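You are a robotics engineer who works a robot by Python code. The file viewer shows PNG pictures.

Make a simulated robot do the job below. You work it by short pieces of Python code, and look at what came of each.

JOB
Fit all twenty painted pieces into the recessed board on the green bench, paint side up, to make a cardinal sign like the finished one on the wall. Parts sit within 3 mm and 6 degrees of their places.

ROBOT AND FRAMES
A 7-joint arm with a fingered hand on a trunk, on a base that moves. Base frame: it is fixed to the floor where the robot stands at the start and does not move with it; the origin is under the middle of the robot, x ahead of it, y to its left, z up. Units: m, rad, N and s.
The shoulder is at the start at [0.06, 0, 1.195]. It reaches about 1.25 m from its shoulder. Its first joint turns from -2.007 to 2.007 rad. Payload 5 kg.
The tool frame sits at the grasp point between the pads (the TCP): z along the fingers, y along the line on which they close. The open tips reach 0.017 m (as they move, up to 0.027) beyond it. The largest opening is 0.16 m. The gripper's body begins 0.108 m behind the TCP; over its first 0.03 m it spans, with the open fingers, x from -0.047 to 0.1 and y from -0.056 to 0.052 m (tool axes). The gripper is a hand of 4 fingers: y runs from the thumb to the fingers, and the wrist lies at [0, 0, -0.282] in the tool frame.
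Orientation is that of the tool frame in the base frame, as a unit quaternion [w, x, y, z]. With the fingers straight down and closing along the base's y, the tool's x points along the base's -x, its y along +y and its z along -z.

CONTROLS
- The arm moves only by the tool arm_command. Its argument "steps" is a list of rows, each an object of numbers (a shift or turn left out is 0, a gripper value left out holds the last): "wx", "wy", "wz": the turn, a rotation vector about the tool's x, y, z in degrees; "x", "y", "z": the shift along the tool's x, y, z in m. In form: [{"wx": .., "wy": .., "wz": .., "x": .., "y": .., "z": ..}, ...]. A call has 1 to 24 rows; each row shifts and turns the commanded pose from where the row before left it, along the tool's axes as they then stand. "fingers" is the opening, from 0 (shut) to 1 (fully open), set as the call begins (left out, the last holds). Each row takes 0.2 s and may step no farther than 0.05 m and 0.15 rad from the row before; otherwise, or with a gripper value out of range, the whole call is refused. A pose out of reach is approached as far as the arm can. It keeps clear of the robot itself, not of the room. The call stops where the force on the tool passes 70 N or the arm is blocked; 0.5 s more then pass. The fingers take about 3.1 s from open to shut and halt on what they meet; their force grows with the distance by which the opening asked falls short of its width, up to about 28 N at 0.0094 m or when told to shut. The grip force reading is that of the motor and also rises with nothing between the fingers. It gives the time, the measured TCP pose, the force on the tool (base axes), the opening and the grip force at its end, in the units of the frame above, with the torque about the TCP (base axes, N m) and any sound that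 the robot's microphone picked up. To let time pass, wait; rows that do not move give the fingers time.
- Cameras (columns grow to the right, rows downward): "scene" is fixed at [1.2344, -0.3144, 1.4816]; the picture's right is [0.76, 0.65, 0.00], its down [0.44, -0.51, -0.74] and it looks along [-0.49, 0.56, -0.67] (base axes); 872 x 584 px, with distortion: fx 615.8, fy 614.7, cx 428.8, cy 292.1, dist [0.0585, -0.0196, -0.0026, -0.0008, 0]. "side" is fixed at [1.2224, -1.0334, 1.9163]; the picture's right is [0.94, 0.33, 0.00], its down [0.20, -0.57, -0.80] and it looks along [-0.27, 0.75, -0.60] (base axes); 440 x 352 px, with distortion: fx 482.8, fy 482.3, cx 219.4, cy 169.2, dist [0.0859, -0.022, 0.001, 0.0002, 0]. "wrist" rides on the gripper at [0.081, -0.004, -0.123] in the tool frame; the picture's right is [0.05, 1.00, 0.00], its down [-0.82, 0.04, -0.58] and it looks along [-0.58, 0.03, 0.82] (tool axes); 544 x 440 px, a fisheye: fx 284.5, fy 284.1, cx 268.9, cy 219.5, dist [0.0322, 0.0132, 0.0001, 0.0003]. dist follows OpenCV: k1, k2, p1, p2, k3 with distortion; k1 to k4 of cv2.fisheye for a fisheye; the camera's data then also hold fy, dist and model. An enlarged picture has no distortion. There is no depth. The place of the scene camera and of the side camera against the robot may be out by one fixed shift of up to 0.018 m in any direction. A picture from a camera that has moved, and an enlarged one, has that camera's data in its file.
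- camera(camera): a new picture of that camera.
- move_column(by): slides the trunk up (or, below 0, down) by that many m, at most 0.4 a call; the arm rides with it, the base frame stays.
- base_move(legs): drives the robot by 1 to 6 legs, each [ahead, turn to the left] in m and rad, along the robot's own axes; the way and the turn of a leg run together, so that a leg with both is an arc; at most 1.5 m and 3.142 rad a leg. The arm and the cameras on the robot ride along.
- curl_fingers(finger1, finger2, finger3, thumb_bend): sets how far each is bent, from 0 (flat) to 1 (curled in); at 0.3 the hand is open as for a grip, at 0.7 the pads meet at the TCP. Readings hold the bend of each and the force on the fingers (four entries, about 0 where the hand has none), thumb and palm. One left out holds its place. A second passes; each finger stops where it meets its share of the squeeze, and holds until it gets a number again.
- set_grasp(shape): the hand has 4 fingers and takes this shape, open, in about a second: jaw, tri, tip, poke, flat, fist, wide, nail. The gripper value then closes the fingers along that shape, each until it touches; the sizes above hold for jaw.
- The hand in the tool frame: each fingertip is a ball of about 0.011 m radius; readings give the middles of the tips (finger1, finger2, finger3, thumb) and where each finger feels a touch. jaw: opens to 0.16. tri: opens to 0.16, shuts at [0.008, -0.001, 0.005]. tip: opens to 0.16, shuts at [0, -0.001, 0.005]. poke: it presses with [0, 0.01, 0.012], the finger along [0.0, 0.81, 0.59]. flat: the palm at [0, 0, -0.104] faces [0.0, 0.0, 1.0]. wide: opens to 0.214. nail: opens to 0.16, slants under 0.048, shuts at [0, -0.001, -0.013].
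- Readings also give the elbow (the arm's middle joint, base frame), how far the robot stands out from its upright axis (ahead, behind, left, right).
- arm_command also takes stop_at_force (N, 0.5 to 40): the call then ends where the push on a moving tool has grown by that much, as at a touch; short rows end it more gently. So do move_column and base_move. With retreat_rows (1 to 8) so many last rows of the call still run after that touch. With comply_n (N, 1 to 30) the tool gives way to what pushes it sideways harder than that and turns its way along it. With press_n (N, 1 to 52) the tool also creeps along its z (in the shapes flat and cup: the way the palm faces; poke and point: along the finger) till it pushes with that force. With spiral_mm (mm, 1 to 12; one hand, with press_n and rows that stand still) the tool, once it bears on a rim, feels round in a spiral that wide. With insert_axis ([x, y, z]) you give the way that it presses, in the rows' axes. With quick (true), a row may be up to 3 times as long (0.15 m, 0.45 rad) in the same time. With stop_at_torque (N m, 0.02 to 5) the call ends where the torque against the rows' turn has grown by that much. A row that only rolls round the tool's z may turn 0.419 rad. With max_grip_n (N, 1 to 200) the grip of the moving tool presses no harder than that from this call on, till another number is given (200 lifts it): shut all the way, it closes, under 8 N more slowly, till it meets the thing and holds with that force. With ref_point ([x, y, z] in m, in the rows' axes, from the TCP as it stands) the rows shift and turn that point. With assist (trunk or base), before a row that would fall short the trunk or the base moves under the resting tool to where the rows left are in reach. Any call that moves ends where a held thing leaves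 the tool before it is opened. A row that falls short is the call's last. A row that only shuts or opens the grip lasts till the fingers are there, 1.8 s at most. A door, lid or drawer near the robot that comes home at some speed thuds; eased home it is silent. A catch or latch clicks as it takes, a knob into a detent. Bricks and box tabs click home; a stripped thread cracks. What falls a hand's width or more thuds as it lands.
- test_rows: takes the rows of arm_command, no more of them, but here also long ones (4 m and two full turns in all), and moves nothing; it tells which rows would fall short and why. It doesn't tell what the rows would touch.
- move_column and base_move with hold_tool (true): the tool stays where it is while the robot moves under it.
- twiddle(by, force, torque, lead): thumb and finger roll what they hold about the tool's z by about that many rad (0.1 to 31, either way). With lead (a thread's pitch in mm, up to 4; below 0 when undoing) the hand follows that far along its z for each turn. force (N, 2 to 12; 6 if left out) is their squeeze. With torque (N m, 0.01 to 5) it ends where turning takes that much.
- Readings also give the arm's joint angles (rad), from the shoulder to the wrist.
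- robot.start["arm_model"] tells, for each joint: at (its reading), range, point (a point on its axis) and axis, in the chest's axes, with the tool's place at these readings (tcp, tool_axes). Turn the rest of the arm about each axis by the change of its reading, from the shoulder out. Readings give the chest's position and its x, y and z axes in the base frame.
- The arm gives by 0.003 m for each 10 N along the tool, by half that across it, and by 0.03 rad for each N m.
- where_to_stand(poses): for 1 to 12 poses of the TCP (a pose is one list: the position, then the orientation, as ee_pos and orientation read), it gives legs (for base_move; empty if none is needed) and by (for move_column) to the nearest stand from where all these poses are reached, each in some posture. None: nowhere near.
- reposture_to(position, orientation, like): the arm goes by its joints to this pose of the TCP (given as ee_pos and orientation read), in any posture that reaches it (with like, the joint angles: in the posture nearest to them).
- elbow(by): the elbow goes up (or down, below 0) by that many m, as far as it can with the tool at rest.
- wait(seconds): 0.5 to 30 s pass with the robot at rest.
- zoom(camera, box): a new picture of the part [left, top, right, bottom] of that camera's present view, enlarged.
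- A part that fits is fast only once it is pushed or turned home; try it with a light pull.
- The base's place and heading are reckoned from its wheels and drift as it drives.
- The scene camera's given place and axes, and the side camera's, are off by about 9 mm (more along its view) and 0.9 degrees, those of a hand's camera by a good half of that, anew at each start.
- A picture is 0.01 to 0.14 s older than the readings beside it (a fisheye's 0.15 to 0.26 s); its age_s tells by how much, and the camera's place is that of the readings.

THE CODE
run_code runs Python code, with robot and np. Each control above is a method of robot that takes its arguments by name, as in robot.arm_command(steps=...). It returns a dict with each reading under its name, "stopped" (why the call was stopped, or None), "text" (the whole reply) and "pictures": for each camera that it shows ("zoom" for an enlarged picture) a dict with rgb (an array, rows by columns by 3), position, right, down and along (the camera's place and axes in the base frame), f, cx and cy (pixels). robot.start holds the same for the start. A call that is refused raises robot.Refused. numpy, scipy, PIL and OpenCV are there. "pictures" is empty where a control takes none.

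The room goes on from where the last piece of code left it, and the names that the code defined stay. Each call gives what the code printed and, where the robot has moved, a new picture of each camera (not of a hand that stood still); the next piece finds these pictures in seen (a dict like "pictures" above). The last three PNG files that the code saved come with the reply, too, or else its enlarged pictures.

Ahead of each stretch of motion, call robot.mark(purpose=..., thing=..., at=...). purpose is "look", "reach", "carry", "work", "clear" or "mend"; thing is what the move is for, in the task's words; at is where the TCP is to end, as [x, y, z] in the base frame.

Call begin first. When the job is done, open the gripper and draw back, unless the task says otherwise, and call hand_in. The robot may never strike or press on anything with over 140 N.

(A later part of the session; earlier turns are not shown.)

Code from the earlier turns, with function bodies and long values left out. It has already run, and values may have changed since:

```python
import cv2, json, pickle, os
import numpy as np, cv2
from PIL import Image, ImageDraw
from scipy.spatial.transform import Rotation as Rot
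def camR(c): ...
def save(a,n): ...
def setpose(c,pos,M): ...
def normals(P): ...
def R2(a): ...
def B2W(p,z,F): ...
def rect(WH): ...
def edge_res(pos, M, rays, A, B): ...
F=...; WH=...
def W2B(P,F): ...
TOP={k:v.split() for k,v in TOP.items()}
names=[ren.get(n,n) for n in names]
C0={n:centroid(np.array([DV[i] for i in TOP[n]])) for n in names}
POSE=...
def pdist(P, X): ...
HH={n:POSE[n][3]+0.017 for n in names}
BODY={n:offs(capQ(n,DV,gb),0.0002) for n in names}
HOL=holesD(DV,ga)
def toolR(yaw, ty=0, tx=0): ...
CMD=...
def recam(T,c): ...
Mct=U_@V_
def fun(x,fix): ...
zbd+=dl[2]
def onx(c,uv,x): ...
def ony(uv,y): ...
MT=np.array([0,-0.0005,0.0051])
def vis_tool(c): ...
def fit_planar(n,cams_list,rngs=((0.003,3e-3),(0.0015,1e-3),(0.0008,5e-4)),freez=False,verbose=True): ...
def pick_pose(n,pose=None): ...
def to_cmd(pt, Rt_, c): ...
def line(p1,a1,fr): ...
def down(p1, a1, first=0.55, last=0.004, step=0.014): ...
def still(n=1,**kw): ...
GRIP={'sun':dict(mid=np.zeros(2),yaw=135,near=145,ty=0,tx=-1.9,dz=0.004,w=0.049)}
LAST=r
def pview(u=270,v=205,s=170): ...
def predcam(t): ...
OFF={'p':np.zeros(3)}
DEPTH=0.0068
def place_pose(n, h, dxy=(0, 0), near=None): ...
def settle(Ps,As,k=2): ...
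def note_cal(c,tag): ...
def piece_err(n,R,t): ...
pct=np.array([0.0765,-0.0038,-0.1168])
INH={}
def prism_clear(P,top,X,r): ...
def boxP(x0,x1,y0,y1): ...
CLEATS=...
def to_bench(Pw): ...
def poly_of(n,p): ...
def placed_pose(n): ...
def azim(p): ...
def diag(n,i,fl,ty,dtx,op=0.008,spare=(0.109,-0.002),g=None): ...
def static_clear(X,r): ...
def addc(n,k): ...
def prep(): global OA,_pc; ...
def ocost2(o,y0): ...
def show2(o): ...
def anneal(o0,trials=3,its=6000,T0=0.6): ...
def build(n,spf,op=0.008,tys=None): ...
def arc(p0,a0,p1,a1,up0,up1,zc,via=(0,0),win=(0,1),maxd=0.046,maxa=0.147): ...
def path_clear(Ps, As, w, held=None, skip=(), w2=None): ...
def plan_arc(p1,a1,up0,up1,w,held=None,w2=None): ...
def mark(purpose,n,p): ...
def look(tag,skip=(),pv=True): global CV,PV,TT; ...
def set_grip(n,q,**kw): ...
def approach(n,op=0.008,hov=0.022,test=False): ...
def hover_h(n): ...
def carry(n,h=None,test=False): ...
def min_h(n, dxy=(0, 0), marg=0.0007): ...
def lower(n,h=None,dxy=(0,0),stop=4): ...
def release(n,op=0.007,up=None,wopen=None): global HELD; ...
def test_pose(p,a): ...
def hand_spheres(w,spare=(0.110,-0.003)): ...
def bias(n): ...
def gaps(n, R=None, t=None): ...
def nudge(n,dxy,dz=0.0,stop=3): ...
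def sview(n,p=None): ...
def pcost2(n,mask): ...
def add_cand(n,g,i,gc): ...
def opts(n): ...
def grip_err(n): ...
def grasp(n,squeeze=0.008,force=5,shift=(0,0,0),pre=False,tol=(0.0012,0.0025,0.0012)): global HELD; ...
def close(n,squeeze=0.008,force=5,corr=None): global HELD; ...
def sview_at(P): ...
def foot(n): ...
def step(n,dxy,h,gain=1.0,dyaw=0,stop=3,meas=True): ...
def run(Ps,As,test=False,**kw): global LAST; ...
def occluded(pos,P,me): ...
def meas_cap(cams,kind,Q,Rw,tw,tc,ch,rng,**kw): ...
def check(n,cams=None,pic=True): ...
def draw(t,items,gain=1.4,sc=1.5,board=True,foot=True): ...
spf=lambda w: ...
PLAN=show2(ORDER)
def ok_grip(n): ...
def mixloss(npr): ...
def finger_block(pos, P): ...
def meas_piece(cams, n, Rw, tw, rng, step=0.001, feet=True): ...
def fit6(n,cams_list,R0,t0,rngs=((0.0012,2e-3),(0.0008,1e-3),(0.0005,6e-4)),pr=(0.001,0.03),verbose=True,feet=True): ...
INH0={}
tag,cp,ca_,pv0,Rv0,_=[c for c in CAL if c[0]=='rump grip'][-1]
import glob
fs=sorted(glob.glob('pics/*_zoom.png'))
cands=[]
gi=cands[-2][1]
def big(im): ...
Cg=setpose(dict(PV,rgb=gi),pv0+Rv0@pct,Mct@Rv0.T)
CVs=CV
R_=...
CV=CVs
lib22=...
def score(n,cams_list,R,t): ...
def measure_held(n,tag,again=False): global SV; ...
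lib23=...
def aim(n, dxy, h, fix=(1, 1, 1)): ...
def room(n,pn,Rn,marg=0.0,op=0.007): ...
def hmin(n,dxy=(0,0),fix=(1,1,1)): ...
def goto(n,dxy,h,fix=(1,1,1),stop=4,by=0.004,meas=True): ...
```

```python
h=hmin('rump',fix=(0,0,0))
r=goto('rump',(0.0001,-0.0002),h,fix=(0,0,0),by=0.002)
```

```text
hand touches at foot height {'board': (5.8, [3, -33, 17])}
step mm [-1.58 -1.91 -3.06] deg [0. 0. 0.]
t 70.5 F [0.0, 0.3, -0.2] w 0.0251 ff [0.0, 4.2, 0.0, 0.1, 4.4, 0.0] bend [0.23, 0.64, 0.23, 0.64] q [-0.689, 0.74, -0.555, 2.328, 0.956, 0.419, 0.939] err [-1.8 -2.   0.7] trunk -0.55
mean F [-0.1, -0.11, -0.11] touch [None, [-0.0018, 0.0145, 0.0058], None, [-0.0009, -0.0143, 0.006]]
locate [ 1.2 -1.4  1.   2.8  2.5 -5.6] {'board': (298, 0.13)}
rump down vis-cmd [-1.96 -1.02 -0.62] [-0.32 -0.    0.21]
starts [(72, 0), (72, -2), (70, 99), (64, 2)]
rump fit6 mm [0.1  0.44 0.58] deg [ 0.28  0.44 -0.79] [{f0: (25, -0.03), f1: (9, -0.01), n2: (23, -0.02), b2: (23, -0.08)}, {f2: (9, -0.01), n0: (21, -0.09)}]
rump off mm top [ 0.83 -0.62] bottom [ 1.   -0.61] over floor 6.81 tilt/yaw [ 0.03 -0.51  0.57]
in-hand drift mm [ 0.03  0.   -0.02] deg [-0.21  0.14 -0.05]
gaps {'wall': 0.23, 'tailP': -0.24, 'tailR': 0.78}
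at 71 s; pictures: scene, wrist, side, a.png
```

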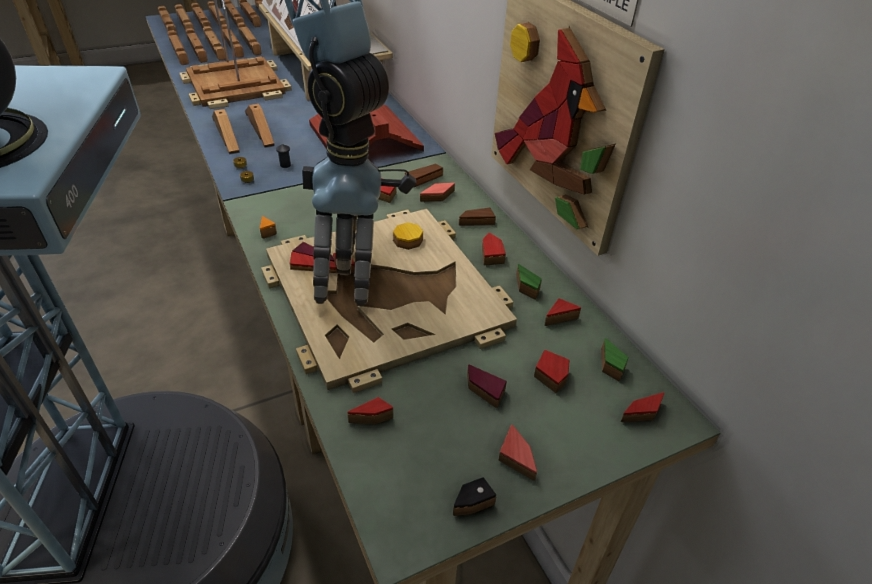

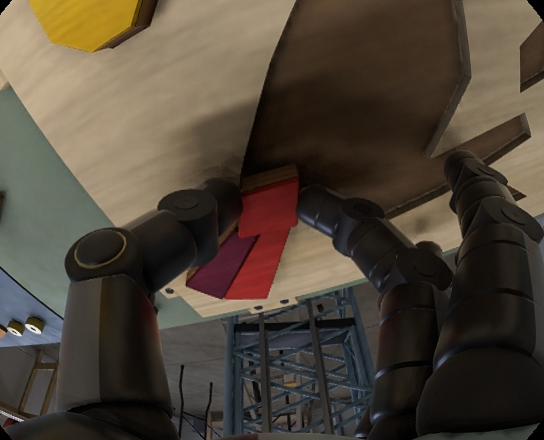

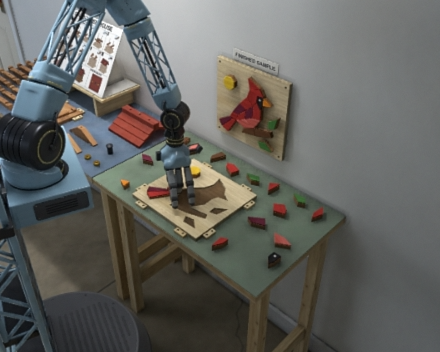

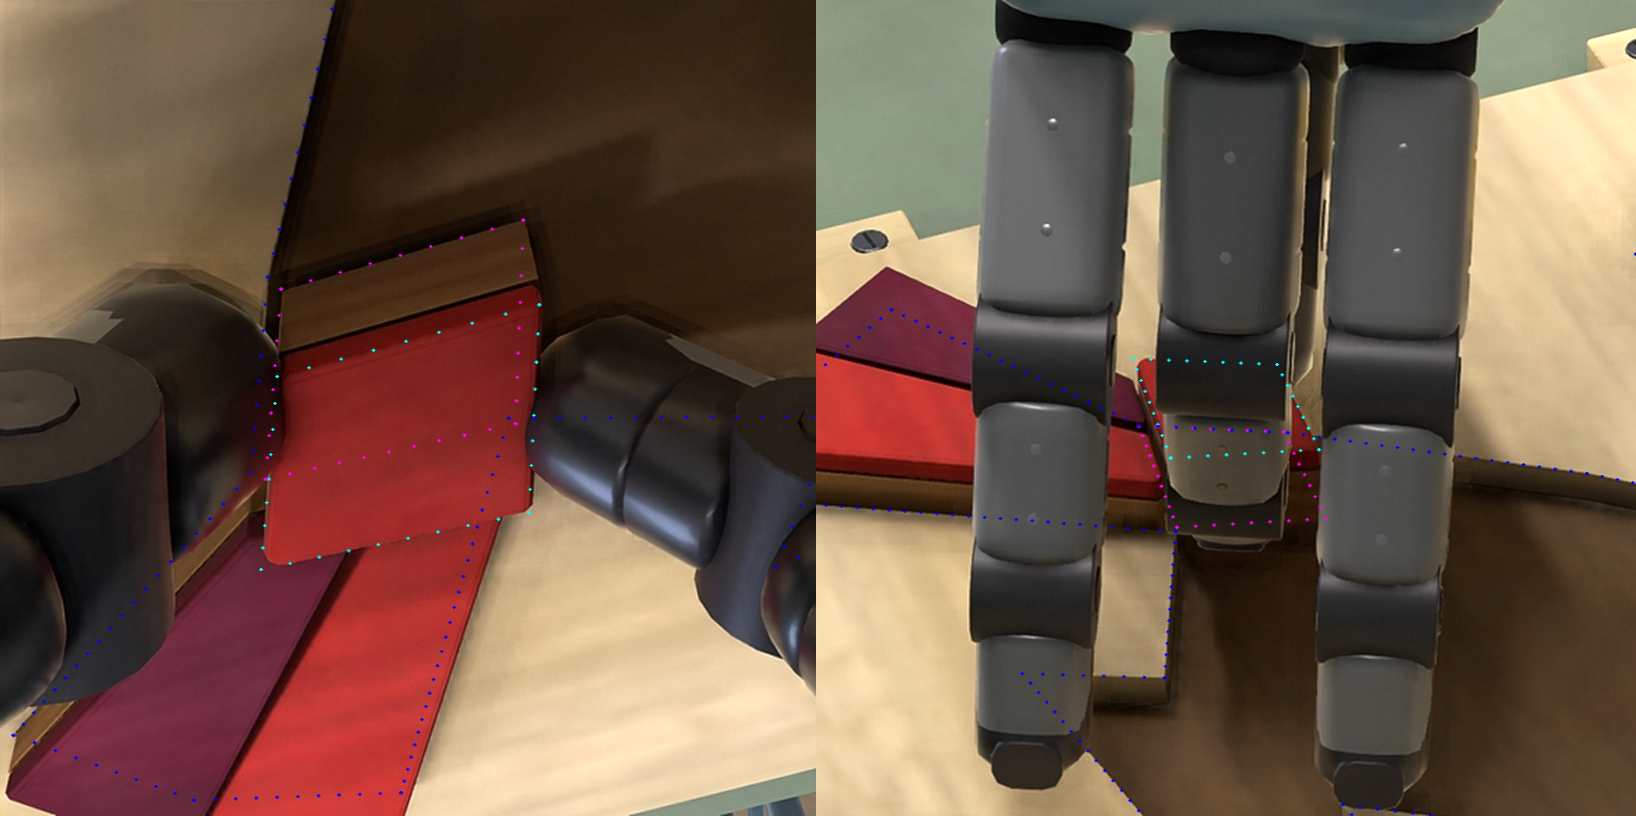

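```python
r=goto('rump',(0.0003,-0.0003),0.0054,fix=(0,0,0))
e,h,rv=foot('rump'); g_=gaps('rump')
if g_['wall']>-0.0003: release('rump')
```

```text
step mm [-0.51  0.57 -1.41] deg [0. 0. 0.]
STOPPED stopped in row 2: the force on the tool changed by as much as was asked; the commanded pose now lies on the row's line, as far along as the tool got [None, [-0.0016, 0.0145, 0.0062], None, [0.001, -0.0167, 0.0072]]
t 71.4 F [0.2, 0.7, 1.7] w 0.0251 ff [0.0, 4.4, 0.0, 0.0, 5.3, 0.0] bend [0.23, 0.64, 0.23, 0.64] q [-0.689, 0.74, -0.552, 2.33, 0.958, 0.415, 0.937] err [-0.6 -1.1  0.6] trunk -0.55
mean F None touch [None, [-0.0016, 0.0145, 0.0062], None, [0.001, -0.0167, 0.0072]]
locate [-0.1 -0.7 -0.4  3.8  3.1 -5.4] {'board': (292, 0.11)}
rump down vis-cmd [-2.74 -1.01 -1.08] [-0.31 -0.02  0.28]
starts [(72, 0), (71, -2), (65, 2), (56, 99)]
rump fit6 mm [0.12 0.44 0.61] deg [ 0.28  0.51 -0.81] [{f0: (26, -0.03), f1: (9, -0.02), n2: (23, -0.02), b2: (23, -0.08)}, {f2: (9, -0.01), n0: (20, -0.07)}]
rump off mm top [ 0.22 -0.98] bottom [ 0.21 -0.97] over floor 6.35 tilt/yaw [0.05 0.02 0.43]
in-hand drift mm [-0.01  0.12  0.  ] deg [ 0.43 -0.22  0.1 ]
gaps {'wall': 0.05, 'tailP': -0.65, 'tailR': 0.33}
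gaps {'wall': 0.05, 'tailP': -0.65, 'tailR': 0.33}
t 73.7 F [-0.2, 0.3, -0.4] w 0.0387 ff [0.1, 0.0, 0.0, 0.1, 0.1, 0.1] bend [0.04, 0.61, 0.02, 0.6] q [-0.74, 0.702, -0.613, 2.337, 0.899, 0.459, 0.993] err [-1.7 -1.  -2.3] trunk -0.55
locate [ 0.2  0.5 -1.   3.2  2.6 -5.8] {'beak': (12, 0.26), 'board': (436, 0.12)}
rump up vis-cmd [-3.16  0.15 -2.17] [-0.33 -0.02  0.24]
rump fit6 mm [ 1.79 -0.5  -0.22] deg [-0.02 -0.63 -1.83] [{f0: (27, -0.04), f1: (23, 0.01), n2: (23, -0.02), b2: (23, -0.05)}, {n1: (19, -0.08)}]
rump off mm top [1.84 0.27] bottom [2.04 0.35] over floor -0.22 tilt/yaw [ 0.24 -0.58 -1.83]
rump seated at [1.86 0.51] -2.28
at 74 s; pictures: scene, wrist, side, a.png
```

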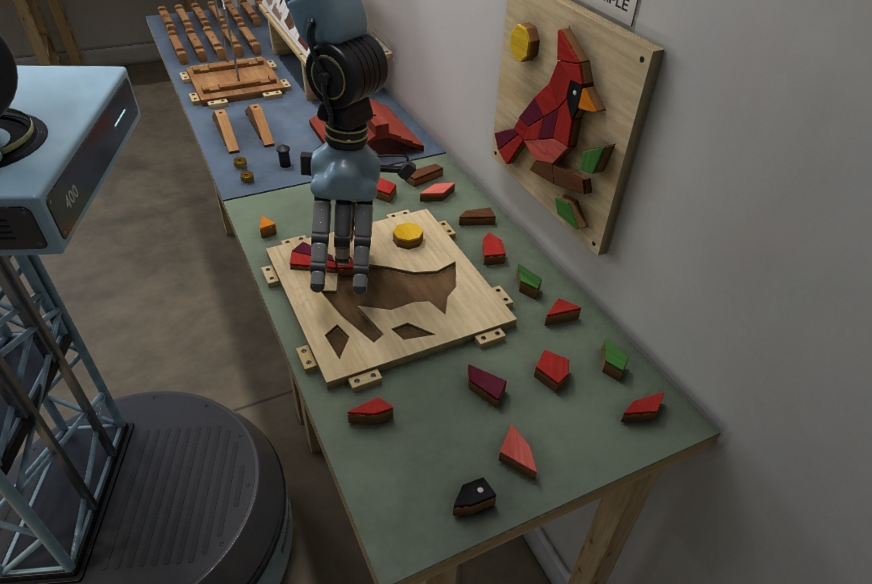

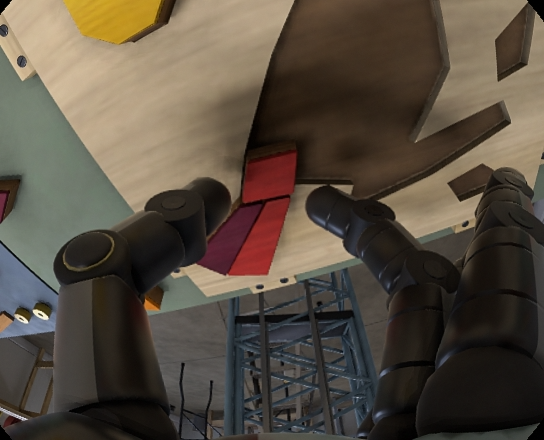

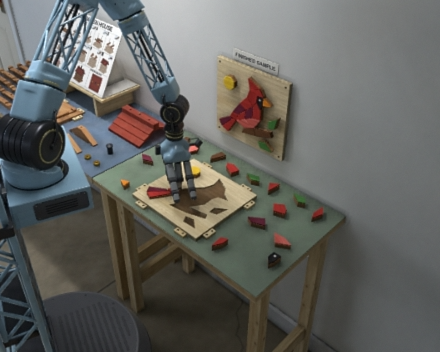

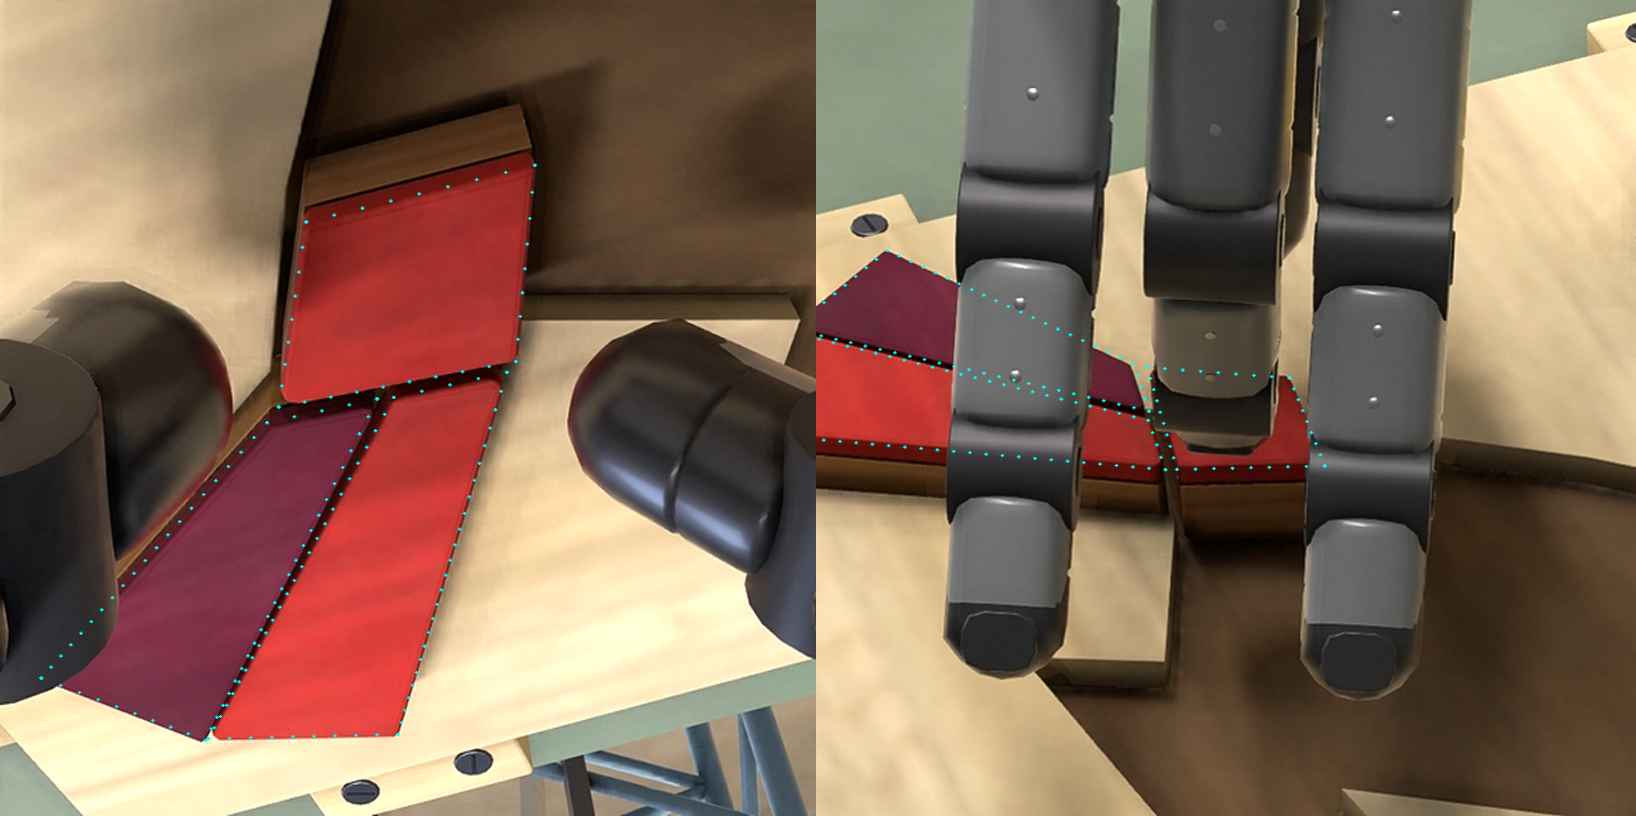

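```python
lib24=r'''
def clear_at(p,a,w,spare=(0.122,-0.012),skip=()):
    S=hand_spheres(w,spare); X=to_bench(p+S[:,:3]@toolR(*a).T); k=X[:,2]<0.08; X,r,S=X[k],S[k,3],S[k]; c,_=static_clear(X,r); out={'board':(c.min(),S[c.argmin()])}
    for m in names:
        if m not in skip:
            c=prism_clear(poly_of(m,POSE[m]),POSE[m][3]+0.017,X,r); out[m]=(c.min(),S[c.argmin()])
    print('clearance mm',{k:(round(float(v)*1000,1),(s[:3]*1000).round().astype(int).tolist()) for k,(v,s) in out.items() if v<0.005})
def push_plan(n,e,a,tip=1,t=0.5,dz=0.001,goal=(0,0,0),over=0.0005,back=0.003):
    tips=np.array(LAST['fingertips']); b=tips[tip].copy(); b[0]=0; r=0.011 if tip==1 else 0.0125; B=BODY[n]; nn=normals(B)[e]; c=B[e]+t*(B[(e+1)%len(B)]-B[e]); R=toolR(*a)
    rr=r if dz>0.0007 else np.sqrt(r*r-(0.0007-dz)**2)
    def at(p,off): return B2W(p[:2]+R2(p[2])@(c+nn*(rr+off)),zbd+POSE[n][3]-dz,F)-R@b
    p0=at(POSE[n],back); p1=at(np.r_[C0[n]+goal[:2],goal[2]],-over); w=LAST['grip_width']
    clear_at(p0,a,w); clear_at(p1,a,w); return p0,p1
def push_do(n,p0,p1,a,up=0.022,stop=2.5,purpose='work'):
    q0,a0=to_cmd(p0,toolR(*a),CV); q1=q0+p1-p0; mark(purpose,n,q1)
    Ps,As=down(q0,a0,first=0.4,last=0.003,step=0.007); k=max(2,int(np.ceil(np.linalg.norm(q1-q0)/0.002)))
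    Ps=np.vstack([Ps,q0+np.linspace(0,1,k+1)[1:,None]*(q1-q0)]); As=np.vstack([As,np.repeat([a0],k,0)])
    r=run(*settle(Ps,As,1),stop_at_force=stop); print(r.get('touch'))
    u=(q0-q1)/np.linalg.norm(q0-q1); P=CMD['p']; Ps=np.array([P+u*0.002,P+u*0.003+[0,0,0.005],P+u*0.003+[0,0,0.013],P+u*0.003+[0,0,up]])
    mark('clear',n,Ps[-1]); run(*settle(Ps,np.repeat([CMD['a']],4,0),1)); look(n+' pushed'); check(n)
'''
open('lib.py','a').write(lib24); exec(lib24)
print(TOP['rump'],CMD['a'])
a=[CMD['a'][0],CMD['a'][1],2.5]
p0,p1=push_plan('rump',1,a,t=0.55,dz=0.001,goal=(-0.0005,-0.0003,0),over=0.0006); print((W2B(p1,F)-W2B(p0,F))*1000)
```

```text
['V18', 'V14', 'I5', 'V19'] [-23.0035002    4.79071088  -3.13695831]
clearance mm {'board': (1.5, [3, -36, 17]), 'rump': (3.5, [0, 30, 6])}
clearance mm {'board': (1.5, [3, -36, 17]), 'rump': (-2.2, [0, 30, 6])}
[-5.5541253   1.54197263]
at 74 s; pictures: none, as the robot has not moved
```

```python
push_do('rump',p0,p1,a)
```

```text
t 75.9 F [-0.3, 0.2, 0.6] w 0.0387 ff [0.0, 0.0, 0.1, 0.0, 0.0, 0.0] bend [0.01, 0.61, 0.03, 0.6] q [-0.559, 0.714, -0.457, 2.332, 1.03, 0.412, 0.801] err [-0.9 -1.7 -0.8] trunk -0.55
None
t 77.1 F [0.5, 0.1, 0.7] w 0.0387 ff [0.0, 0.1, 0.0, 0.1, 0.1, 0.0] bend [0.01, 0.61, 0.03, 0.6] q [-0.599, 0.67, -0.511, 2.342, 0.967, 0.45, 0.853] err [-1.2 -1.7  0.5] trunk -0.55
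locate [-0.3 -1.5 -0.4  3.7 -0.5 -1.6] {'beak': (15, 0.43), 'wingP2': (22, 1.25), 'board': (384, 0.14)}
rump pushed vis-cmd [-3.5  -0.83 -2.84] [-0.09 -0.17  0.13]
rump fit6 mm [1.2  0.56 0.41] deg [ 0.21 -0.14 -1.22] [{f0: (27, -0.07), f1: (23, -0.07), f3: (23, 0.34), n2: (23, -0.08), b2: (23, -0.14)}, {f2: (13, -0.0), n0: (27, -0.12), n1: (13, 0.09)}]
rump off mm top [0.87 1.  ] bottom [0.88 1.09] over floor 0.41 tilt/yaw [ 0.25 -0.04 -1.22]
rump seated at [0.79 0.87] -1.14
at 77 s; pictures: scene, wrist, side, a.png
```

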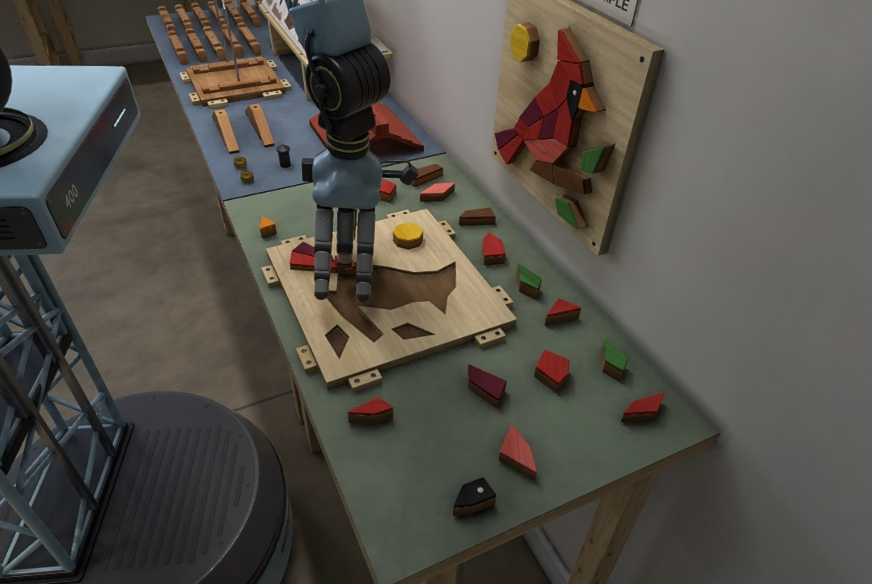

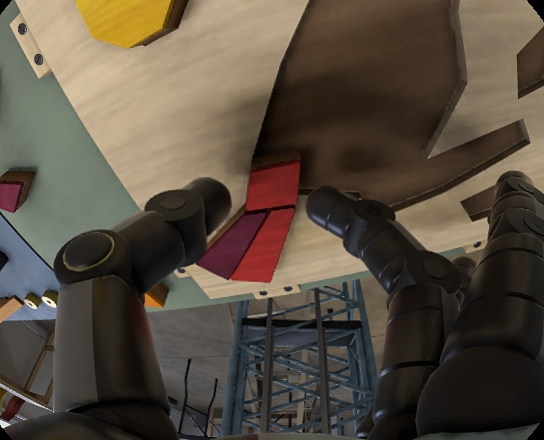

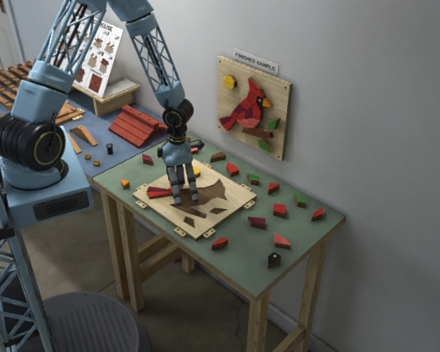

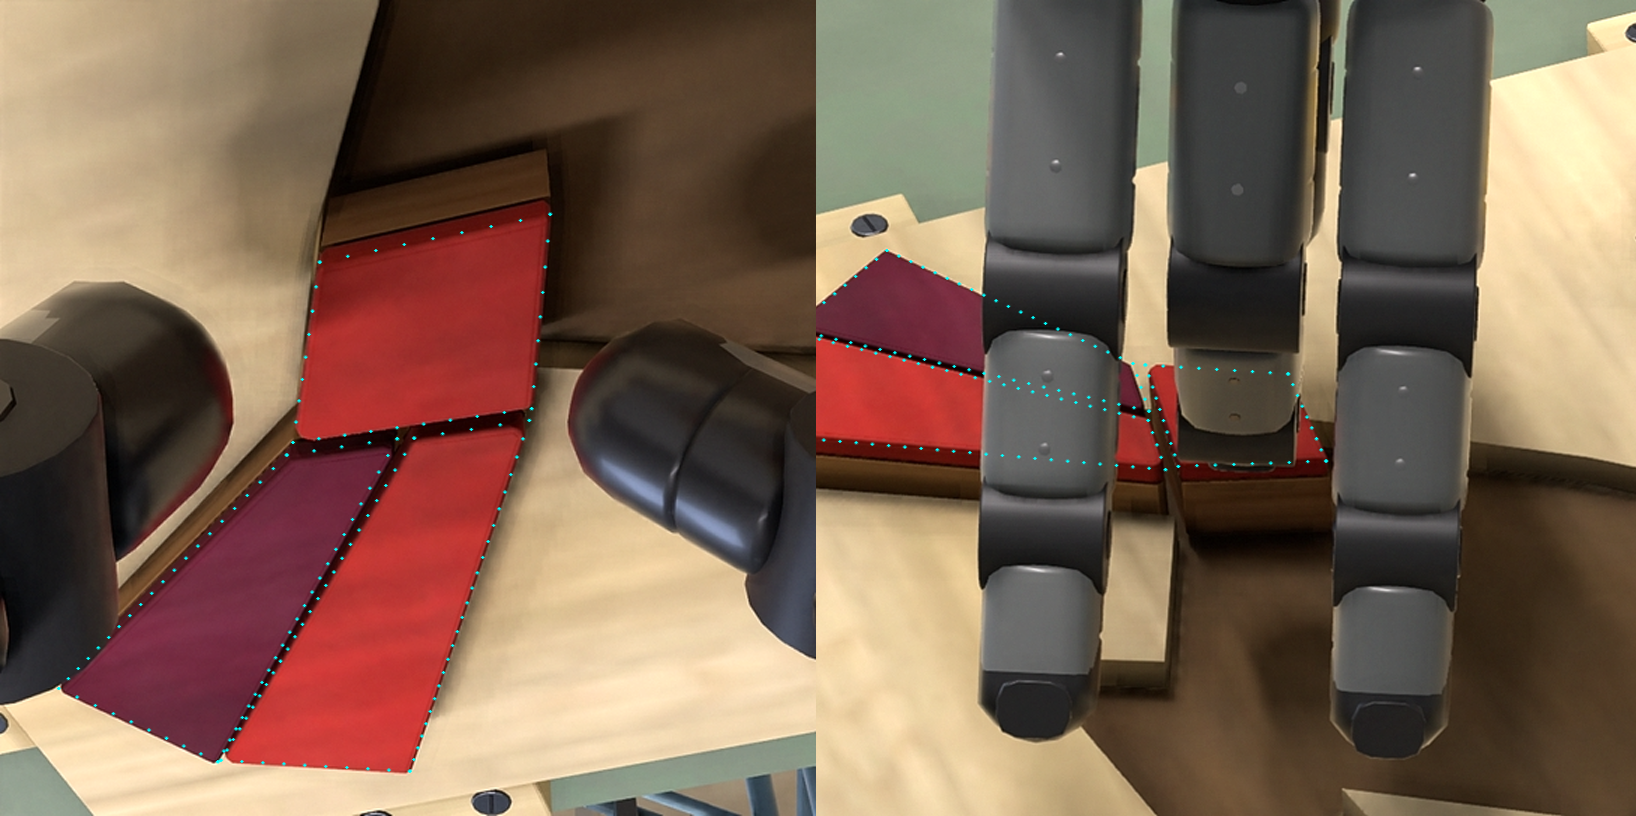

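```python
def pick_clear(n,op=0.008):
    pt,at=pick_pose(n); g=GRIP[n]; print(n,'angles',at.round(1))
    for w,sp in ((g['w']+op,(0.122,-0.012)),(g['w']-0.002,(0.106,-0.001))):
        clear_at(pt,at,w,sp,skip=(n,)); S=hand_spheres(w,sp); cw=static_clear(to_bench(pt+S[:,:3]@toolR(*at).T),S[:,3])[1]; print('  wall',round(cw.min()*1000,1),S[cw.argmin()])
for ty in (-30,-32,-35):
    set_grip('branchL',PLAN['branchL'],ty=ty); pick_clear('branchL')
set_grip('branchL',PLAN['branchL'],ty=-33); OFF['p']=np.array([-0.002,-0.0005,-0.0015]); approach('branchL',test=True)
```

```text
branchL angles [-15.8 -30.   -2.8]
clearance mm {'board': (1.4, [-30, 122, -12])}
  wall 7.2 [ 0.088 -0.004 -0.135  0.02 ]
clearance mm {'board': (2.6, [-30, 106, -1])}
  wall 7.2 [ 0.088 -0.004 -0.135  0.02 ]
branchL angles [-15.8 -32.   -2.8]
clearance mm {'board': (0.8, [-30, 122, -12])}
  wall 12.6 [ 0.088 -0.004 -0.135  0.02 ]
clearance mm {'board': (1.6, [-30, 106, -1])}
  wall 12.6 [ 0.088 -0.004 -0.135  0.02 ]
branchL angles [-15.8 -35.   -2.8]
clearance mm {'board': (0.0, [-30, 122, -12])}
  wall 20.7 [ 0.088 -0.004 -0.135  0.02 ]
clearance mm {'board': (0.1, [-30, 106, -1]), 'breast': (4.5, [-30, 106, -1])}
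  wall 20.7 [ 0.088 -0.004 -0.135  0.02 ]
path rows 10 clear low 14.5 wall 26.1 ((0, 0), 0)
10 every row is in reach
at 77 s; pictures: scene, wrist, side
```

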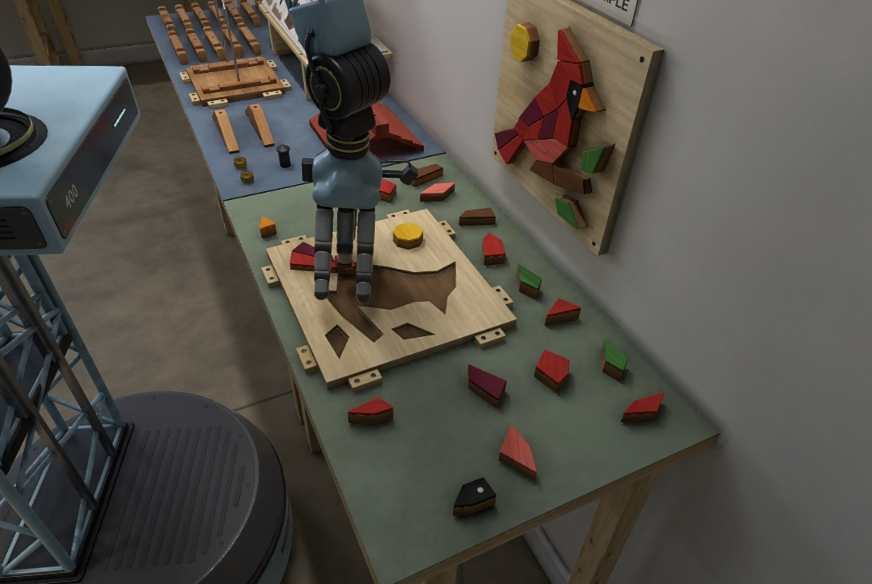

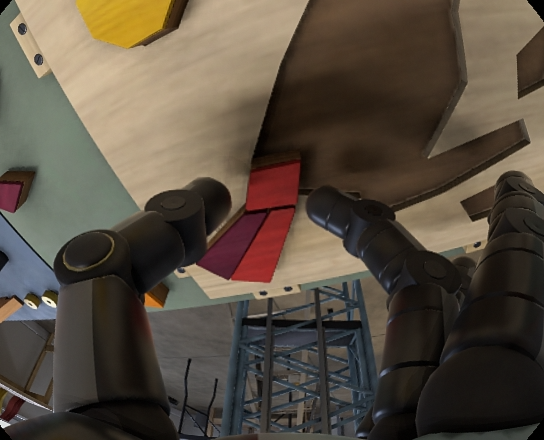

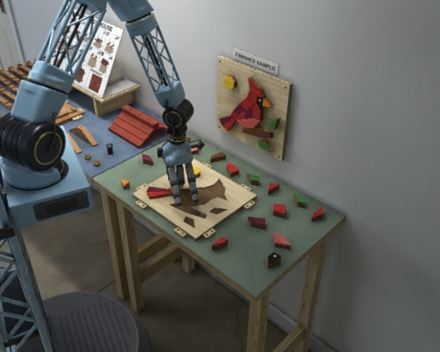

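```python
n='branchL'; set_grip(n,PLAN[n],ty=-32.5,yaw=PLAN[n]['yaw']+1.5); pick_clear(n)
approach(n)
```

```text
branchL angles [-14.3 -32.5  -2.8]
clearance mm {'board': (3.2, [-30, 122, -12])}
  wall 14.2 [ 0.088 -0.004 -0.135  0.02 ]
clearance mm {'board': (1.3, [-30, 106, -1]), 'breast': (2.2, [-30, 106, -1])}
  wall 14.2 [ 0.088 -0.004 -0.135  0.02 ]
path rows 10 clear low 14.5 wall 25.2 ((0, 0), 0)
t 79.8 F [0.3, 0.3, 0.1] w 0.0331 ff [0.0, 0.0, 0.0, 0.1, 0.1, 0.0] bend [0.02, 0.62, 0.01, 0.62] q [-0.243, 0.799, 0.187, 2.086, 0.824, -0.421, 0.927] err [0.1 0.7 0.4] trunk -0.55
locate [ 0.8 -0.4  1.  -0.9 -5.6 -8.8] {'breast': (42, 0.17), 'leafD': (29, 0.08), 'crest': (26, 0.17), 'board': (3, 0.48)}
branchL hover vis-cmd [-0.45 -1.13 -0.45] [-0.51 -0.16 -0.28]
branchL moved mm [ 0.26 -0.2   0.01] deg 0.06 edges [[32, 17, 26, 13]] res 0.23
at 80 s; pictures: scene, wrist, side, a.png
```

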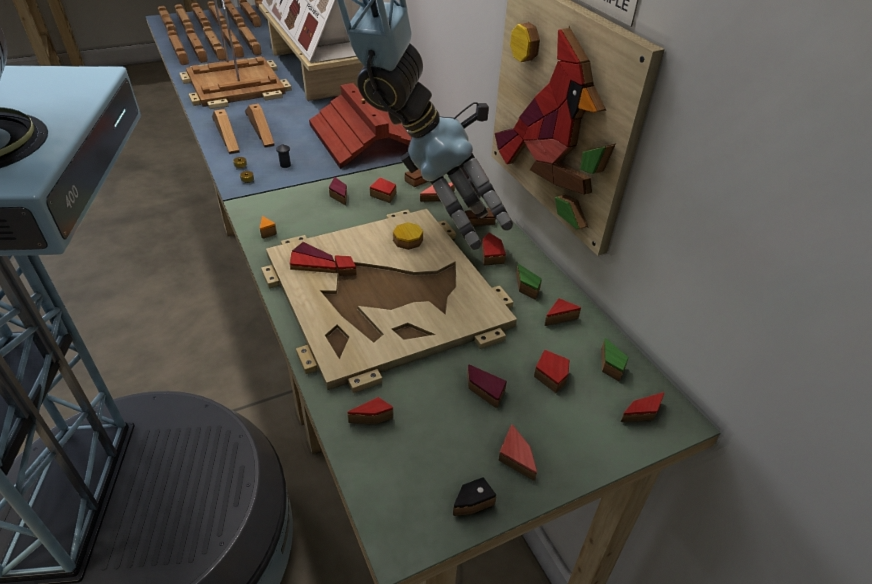

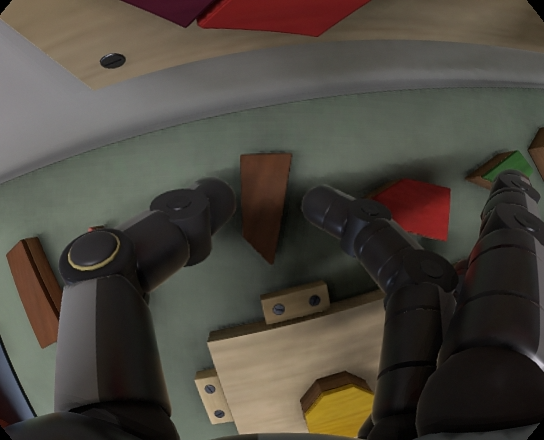

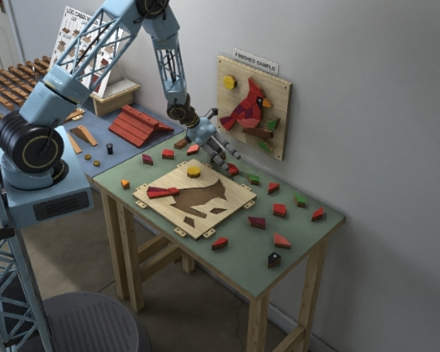

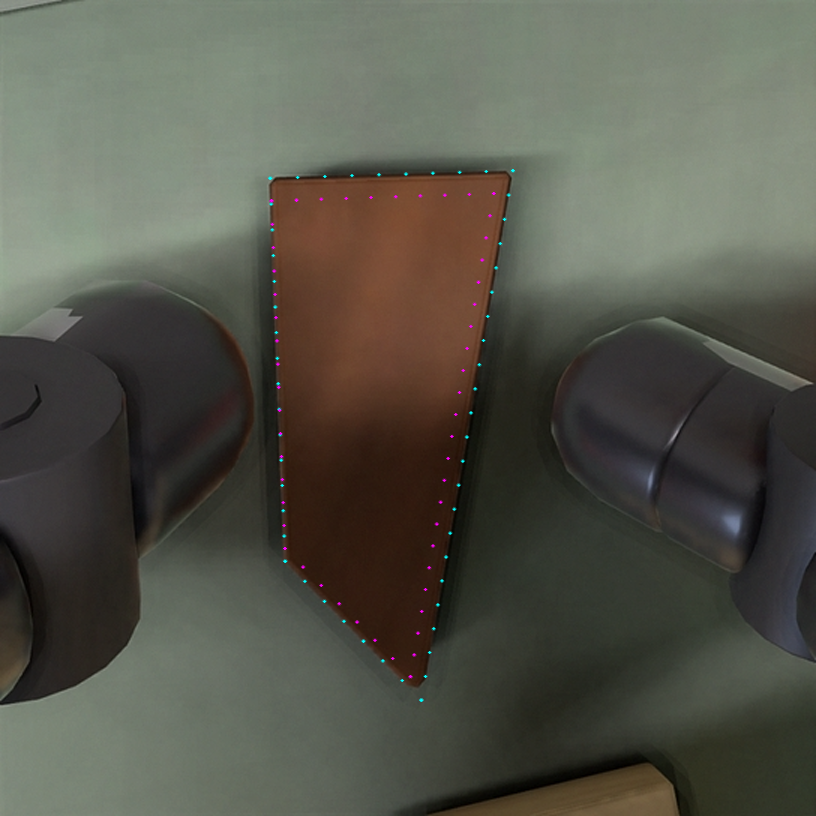

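```python
n='branchL'; GRIP[n]['dz']=0.0018
print(grasp(n)); print(ok_grip(n))
OFF['p']=np.array([-0.002,-0.0005,-0.0015]); carry(n,test=True)
```

```text
step mm [ -1.4   0.3 -23.2]
t 81.2 F [0.2, 0.4, -0.7] w 0.0331 ff [0.0, 0.0, 0.1, 0.1, 0.0, 0.1] bend [0.02, 0.62, 0.01, 0.62] q [-0.208, 0.85, 0.22, 2.077, 0.752, -0.456, 0.96] err [ 0.4 -1.8  1. ] trunk -0.55
t 82.5 F [0.7, 0.2, 0.0] w 0.0197 ff [0.0, 4.7, 0.0, 0.0, 4.5, 0.0] bend [0.14, 0.65, 0.12, 0.65] q [-0.206, 0.85, 0.222, 2.077, 0.752, -0.456, 0.96] err [ 0.4 -1.8  1.4] trunk -0.55
bend [0.14, 0.65, 0.12, 0.65] [[0.0297, 0.1081, -0.0023], [-0.0002, 0.0212, 0.0062], [-0.0301, 0.1122, -0.0054], [0.0007, -0.0228, 0.0038]] [None, [0.0012, 0.0138, 0.0073], None, [0.0003, -0.0124, 0.0049]]
locate [-0.7 -0.4 -0.2  1.2 -3.1 -1.2] {'belly2': (12, 0.14), 'leafD': (37, 0.12), 'breast': (34, 0.27)}
branchL grip vis-cmd [-0.71 -1.34 -0.64] [-0.08 -0.16 -0.1 ]
branchL moved mm [ 0.8  -0.3   0.01] deg 0.71 edges [[34, 17, 18, 13]] res 0.33
branchL fit6 mm [-0.31 -0.02 -0.65] deg [-0.01  0.04  0.03] [{f0: (46, 0.01), f1: (25, -0.0), f2: (30, -0.01), f3: (20, -0.0)}]
balls in piece frame mm [[2.6, -20.4, -1.4], [-11.0, 21.5, -0.9]]
grip error mm (x side, y along pinch, z down) [-0.21 -1.    0.21] deg [-0.27 -0.    0.19]
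True
True
path rows 13 clear low 16.6 wall 14.1 ((0, 0), 0)
13 every row is in reach
at 82 s; pictures: scene, wrist, side, a.png
```

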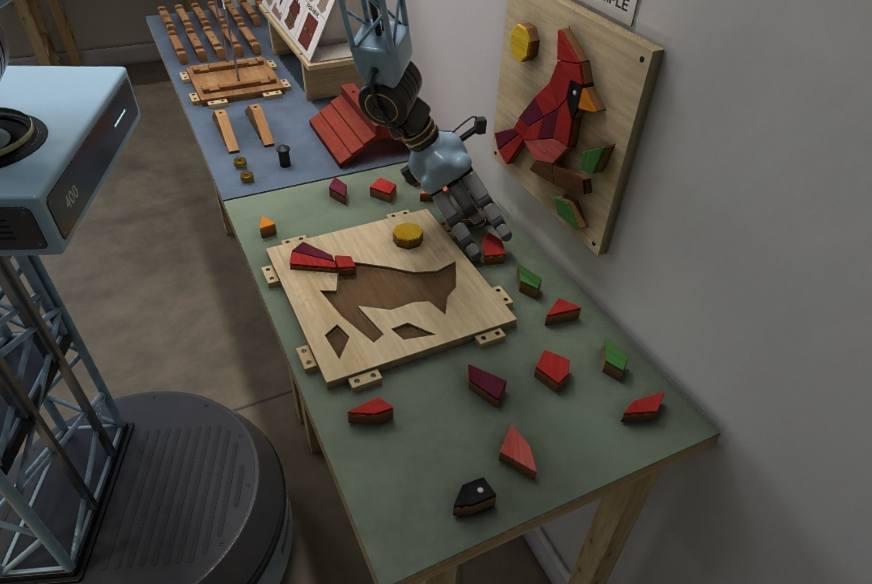

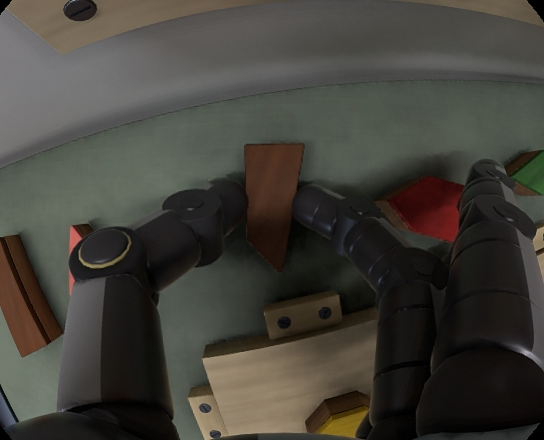

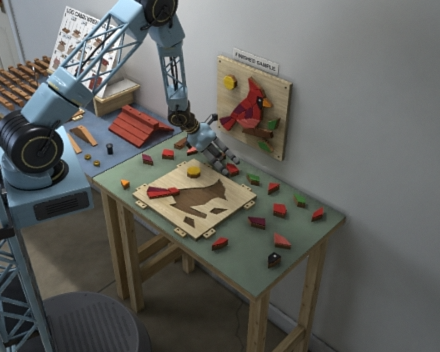

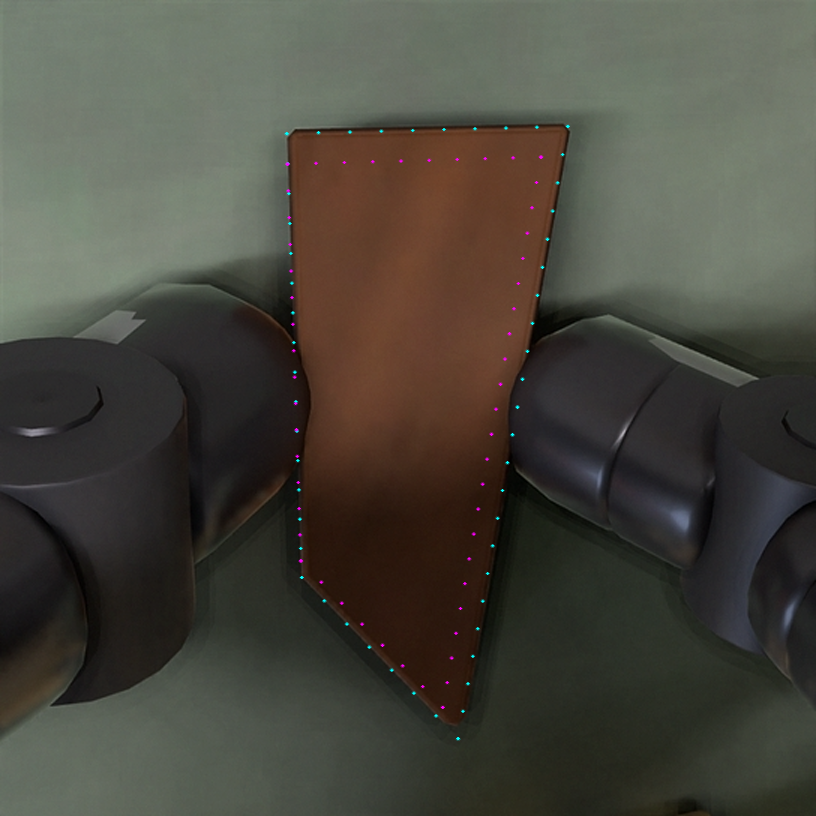

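```python
carry(n); gaps(n); hmin(n); print(bias(n))
```

```text
path rows 13 clear low 16.6 wall 14.1 ((0, 0), 0)
t 85.6 F [-0.3, -0.2, -0.5] w 0.0193 ff [0.0, 4.5, 0.0, 0.1, 4.6, 0.0] bend [0.13, 0.65, 0.23, 0.65] q [-0.197, 0.719, 0.178, 2.553, 1.211, -0.717, 1.63] err [ 1.3 -2.3 -1.8] trunk -0.55
locate [-0.1 -1.1 -1.1  4.5  1.6 -3.2] {'head': (37, 0.21), 'board': (575, 0.16)}
branchL over vis-cmd [-2.32 -0.98 -2.64] [-0.18  0.12  0.24]
starts [(94, 4), (74, 0), (72, -4), (17, 99)]
branchL fit6 mm [ 0.29 -0.02  0.39] deg [ 0.76  1.74 -0.24] [{f0: (47, -0.01), f1: (14, -0.18), f2: (30, -0.33), f3: (20, -0.03)}, {f2: (28, -0.02), f3: (20, 0.03), n1: (24, -0.04), b0: (30, -0.0), b1: (20, 0.18)}]
branchL off mm top [ 0.33 -0.72] bottom [ 0.3 -0.6] over floor 12.55 tilt/yaw [0.34 0.09 0.28]
in-hand drift mm [ 0.8   0.3  -0.56] deg [ 0.33  0.16 -0.33]
gaps {'wall': -0.26}
hand touches at foot height {'board': (2.3, [-3, 20, 18])}
[-1.00937735 -0.81924195]
at 86 s; pictures: scene, wrist, side, a.png
```

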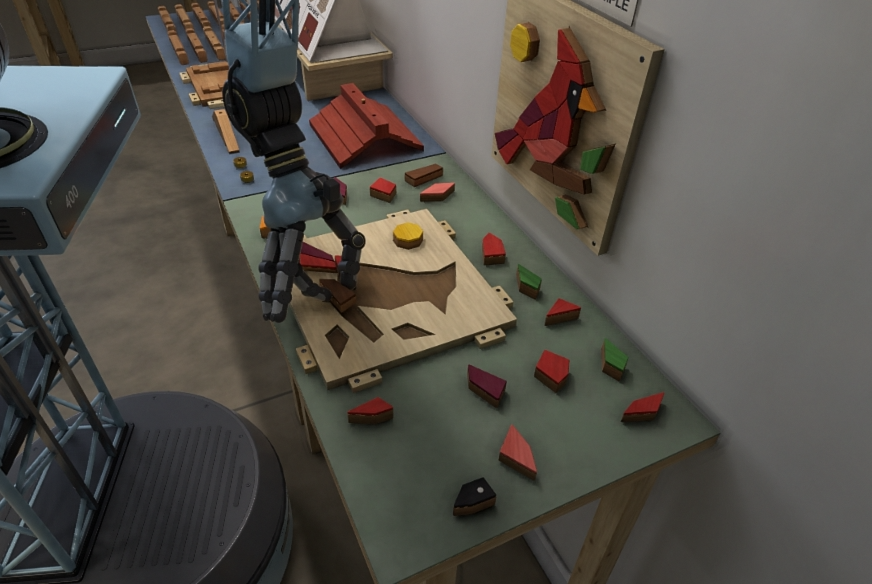

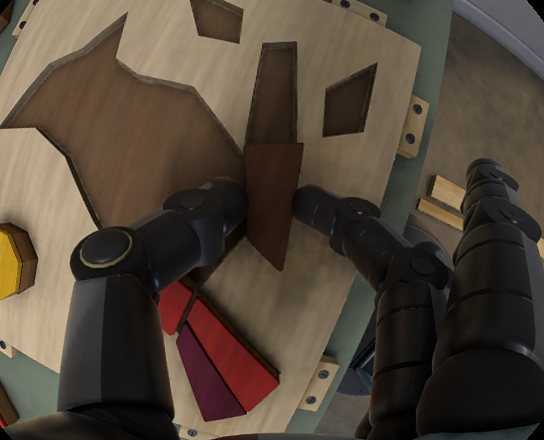

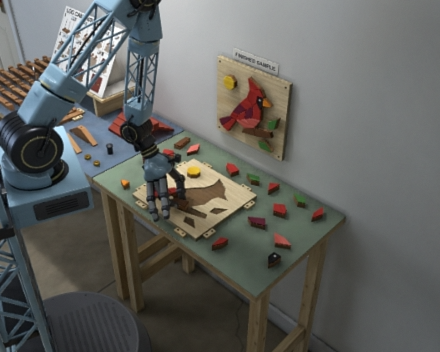

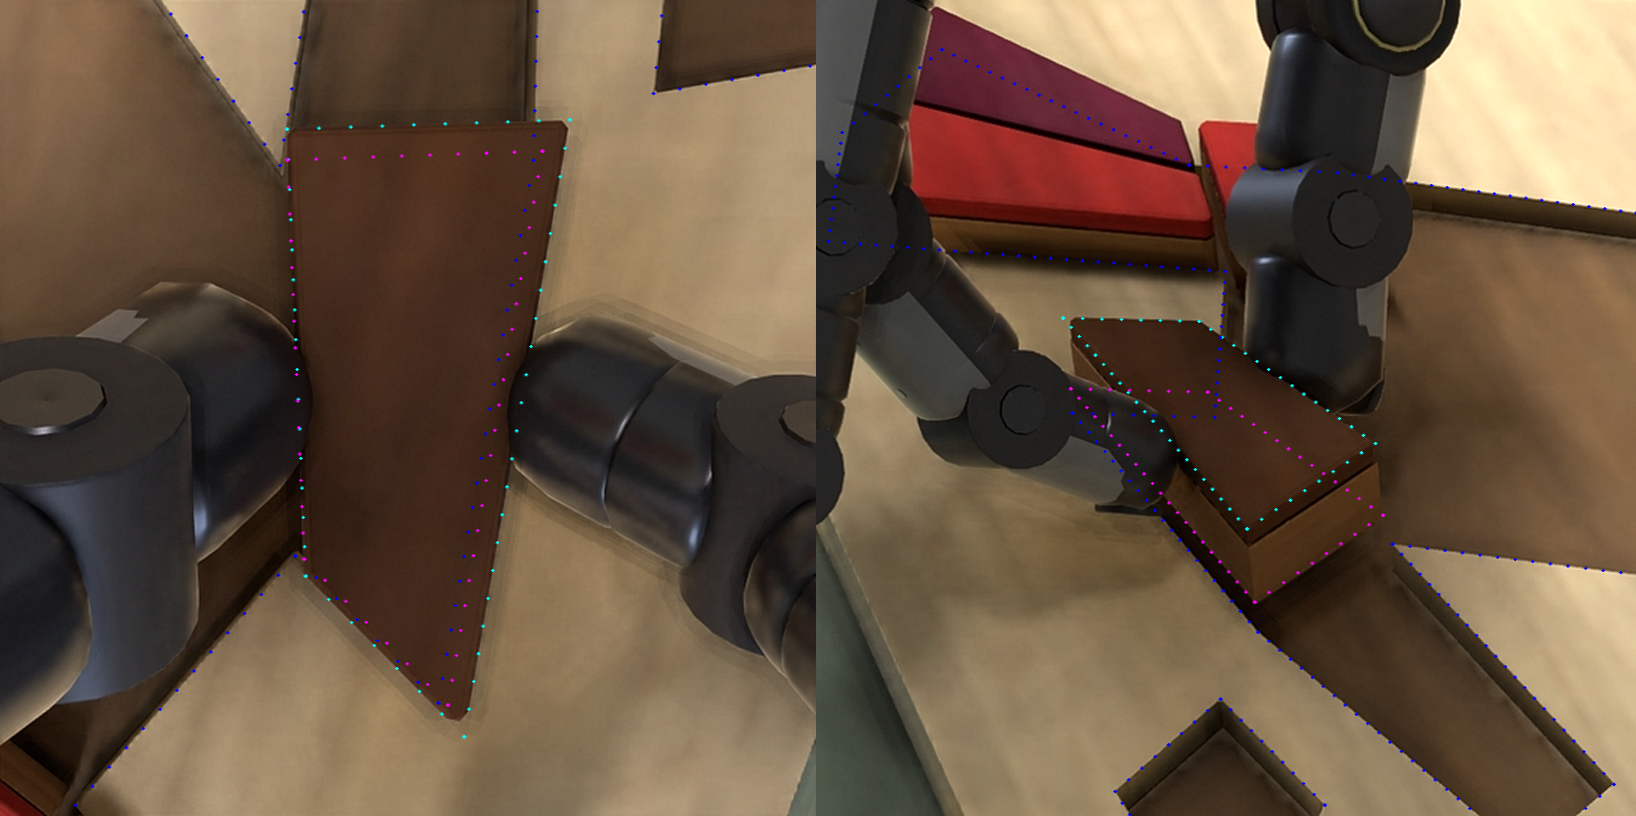

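```python
r=goto(n,(0.0008,0.0003),0.0035,fix=(0,0,0),by=0.004); hmin(n,fix=(0,0,0))
```

```text
step mm [ 0.82  0.62 -9.05] deg [0. 0. 0.]
t 87.0 F [-0.2, -0.6, 0.7] w 0.0193 ff [0.0, 4.4, 0.0, 0.0, 4.6, 0.1] bend [0.13, 0.65, 0.23, 0.65] q [-0.195, 0.745, 0.178, 2.543, 1.19, -0.728, 1.651] err [ 0.3 -1.6 -1.8] trunk -0.55
mean F [-0.29, 0.66, -0.48] touch [None, [0.0014, 0.0126, 0.0075], None, [0.0005, -0.0124, 0.005]]
locate [-0.2  0.   0.2  4.2  1.8 -1.9] {'head': (29, 0.13), 'board': (538, 0.16)}
branchL down vis-cmd [-2.74 -0.37 -2.52] [-0.1   0.13  0.23]
starts [(110, 99), (102, -2), (96, 0), (87, 2)]
branchL fit6 mm [-0.04 -0.1  -0.36] deg [ 0.91  0.37 -0.1 ] [{f0: (47, -0.02), f1: (11, -0.14), f2: (30, -0.22), f3: (20, -0.02)}, {f2: (29, 0.01), f3: (20, 0.02), n1: (18, -0.2), b1: (25, 0.04)}]
branchL off mm top [0.2  0.47] bottom [-0.08  0.82] over floor 3.26 tilt/yaw [1.   0.8  0.26]
in-hand drift mm [-0.22  0.09  0.29] deg [ 0.68 -0.49  0.52]
gaps {'wall': 0.23}
hand touches at foot height {'board': (2.0, [-3, 20, 18])}
at 87 s; pictures: scene, wrist, side, a.png
```

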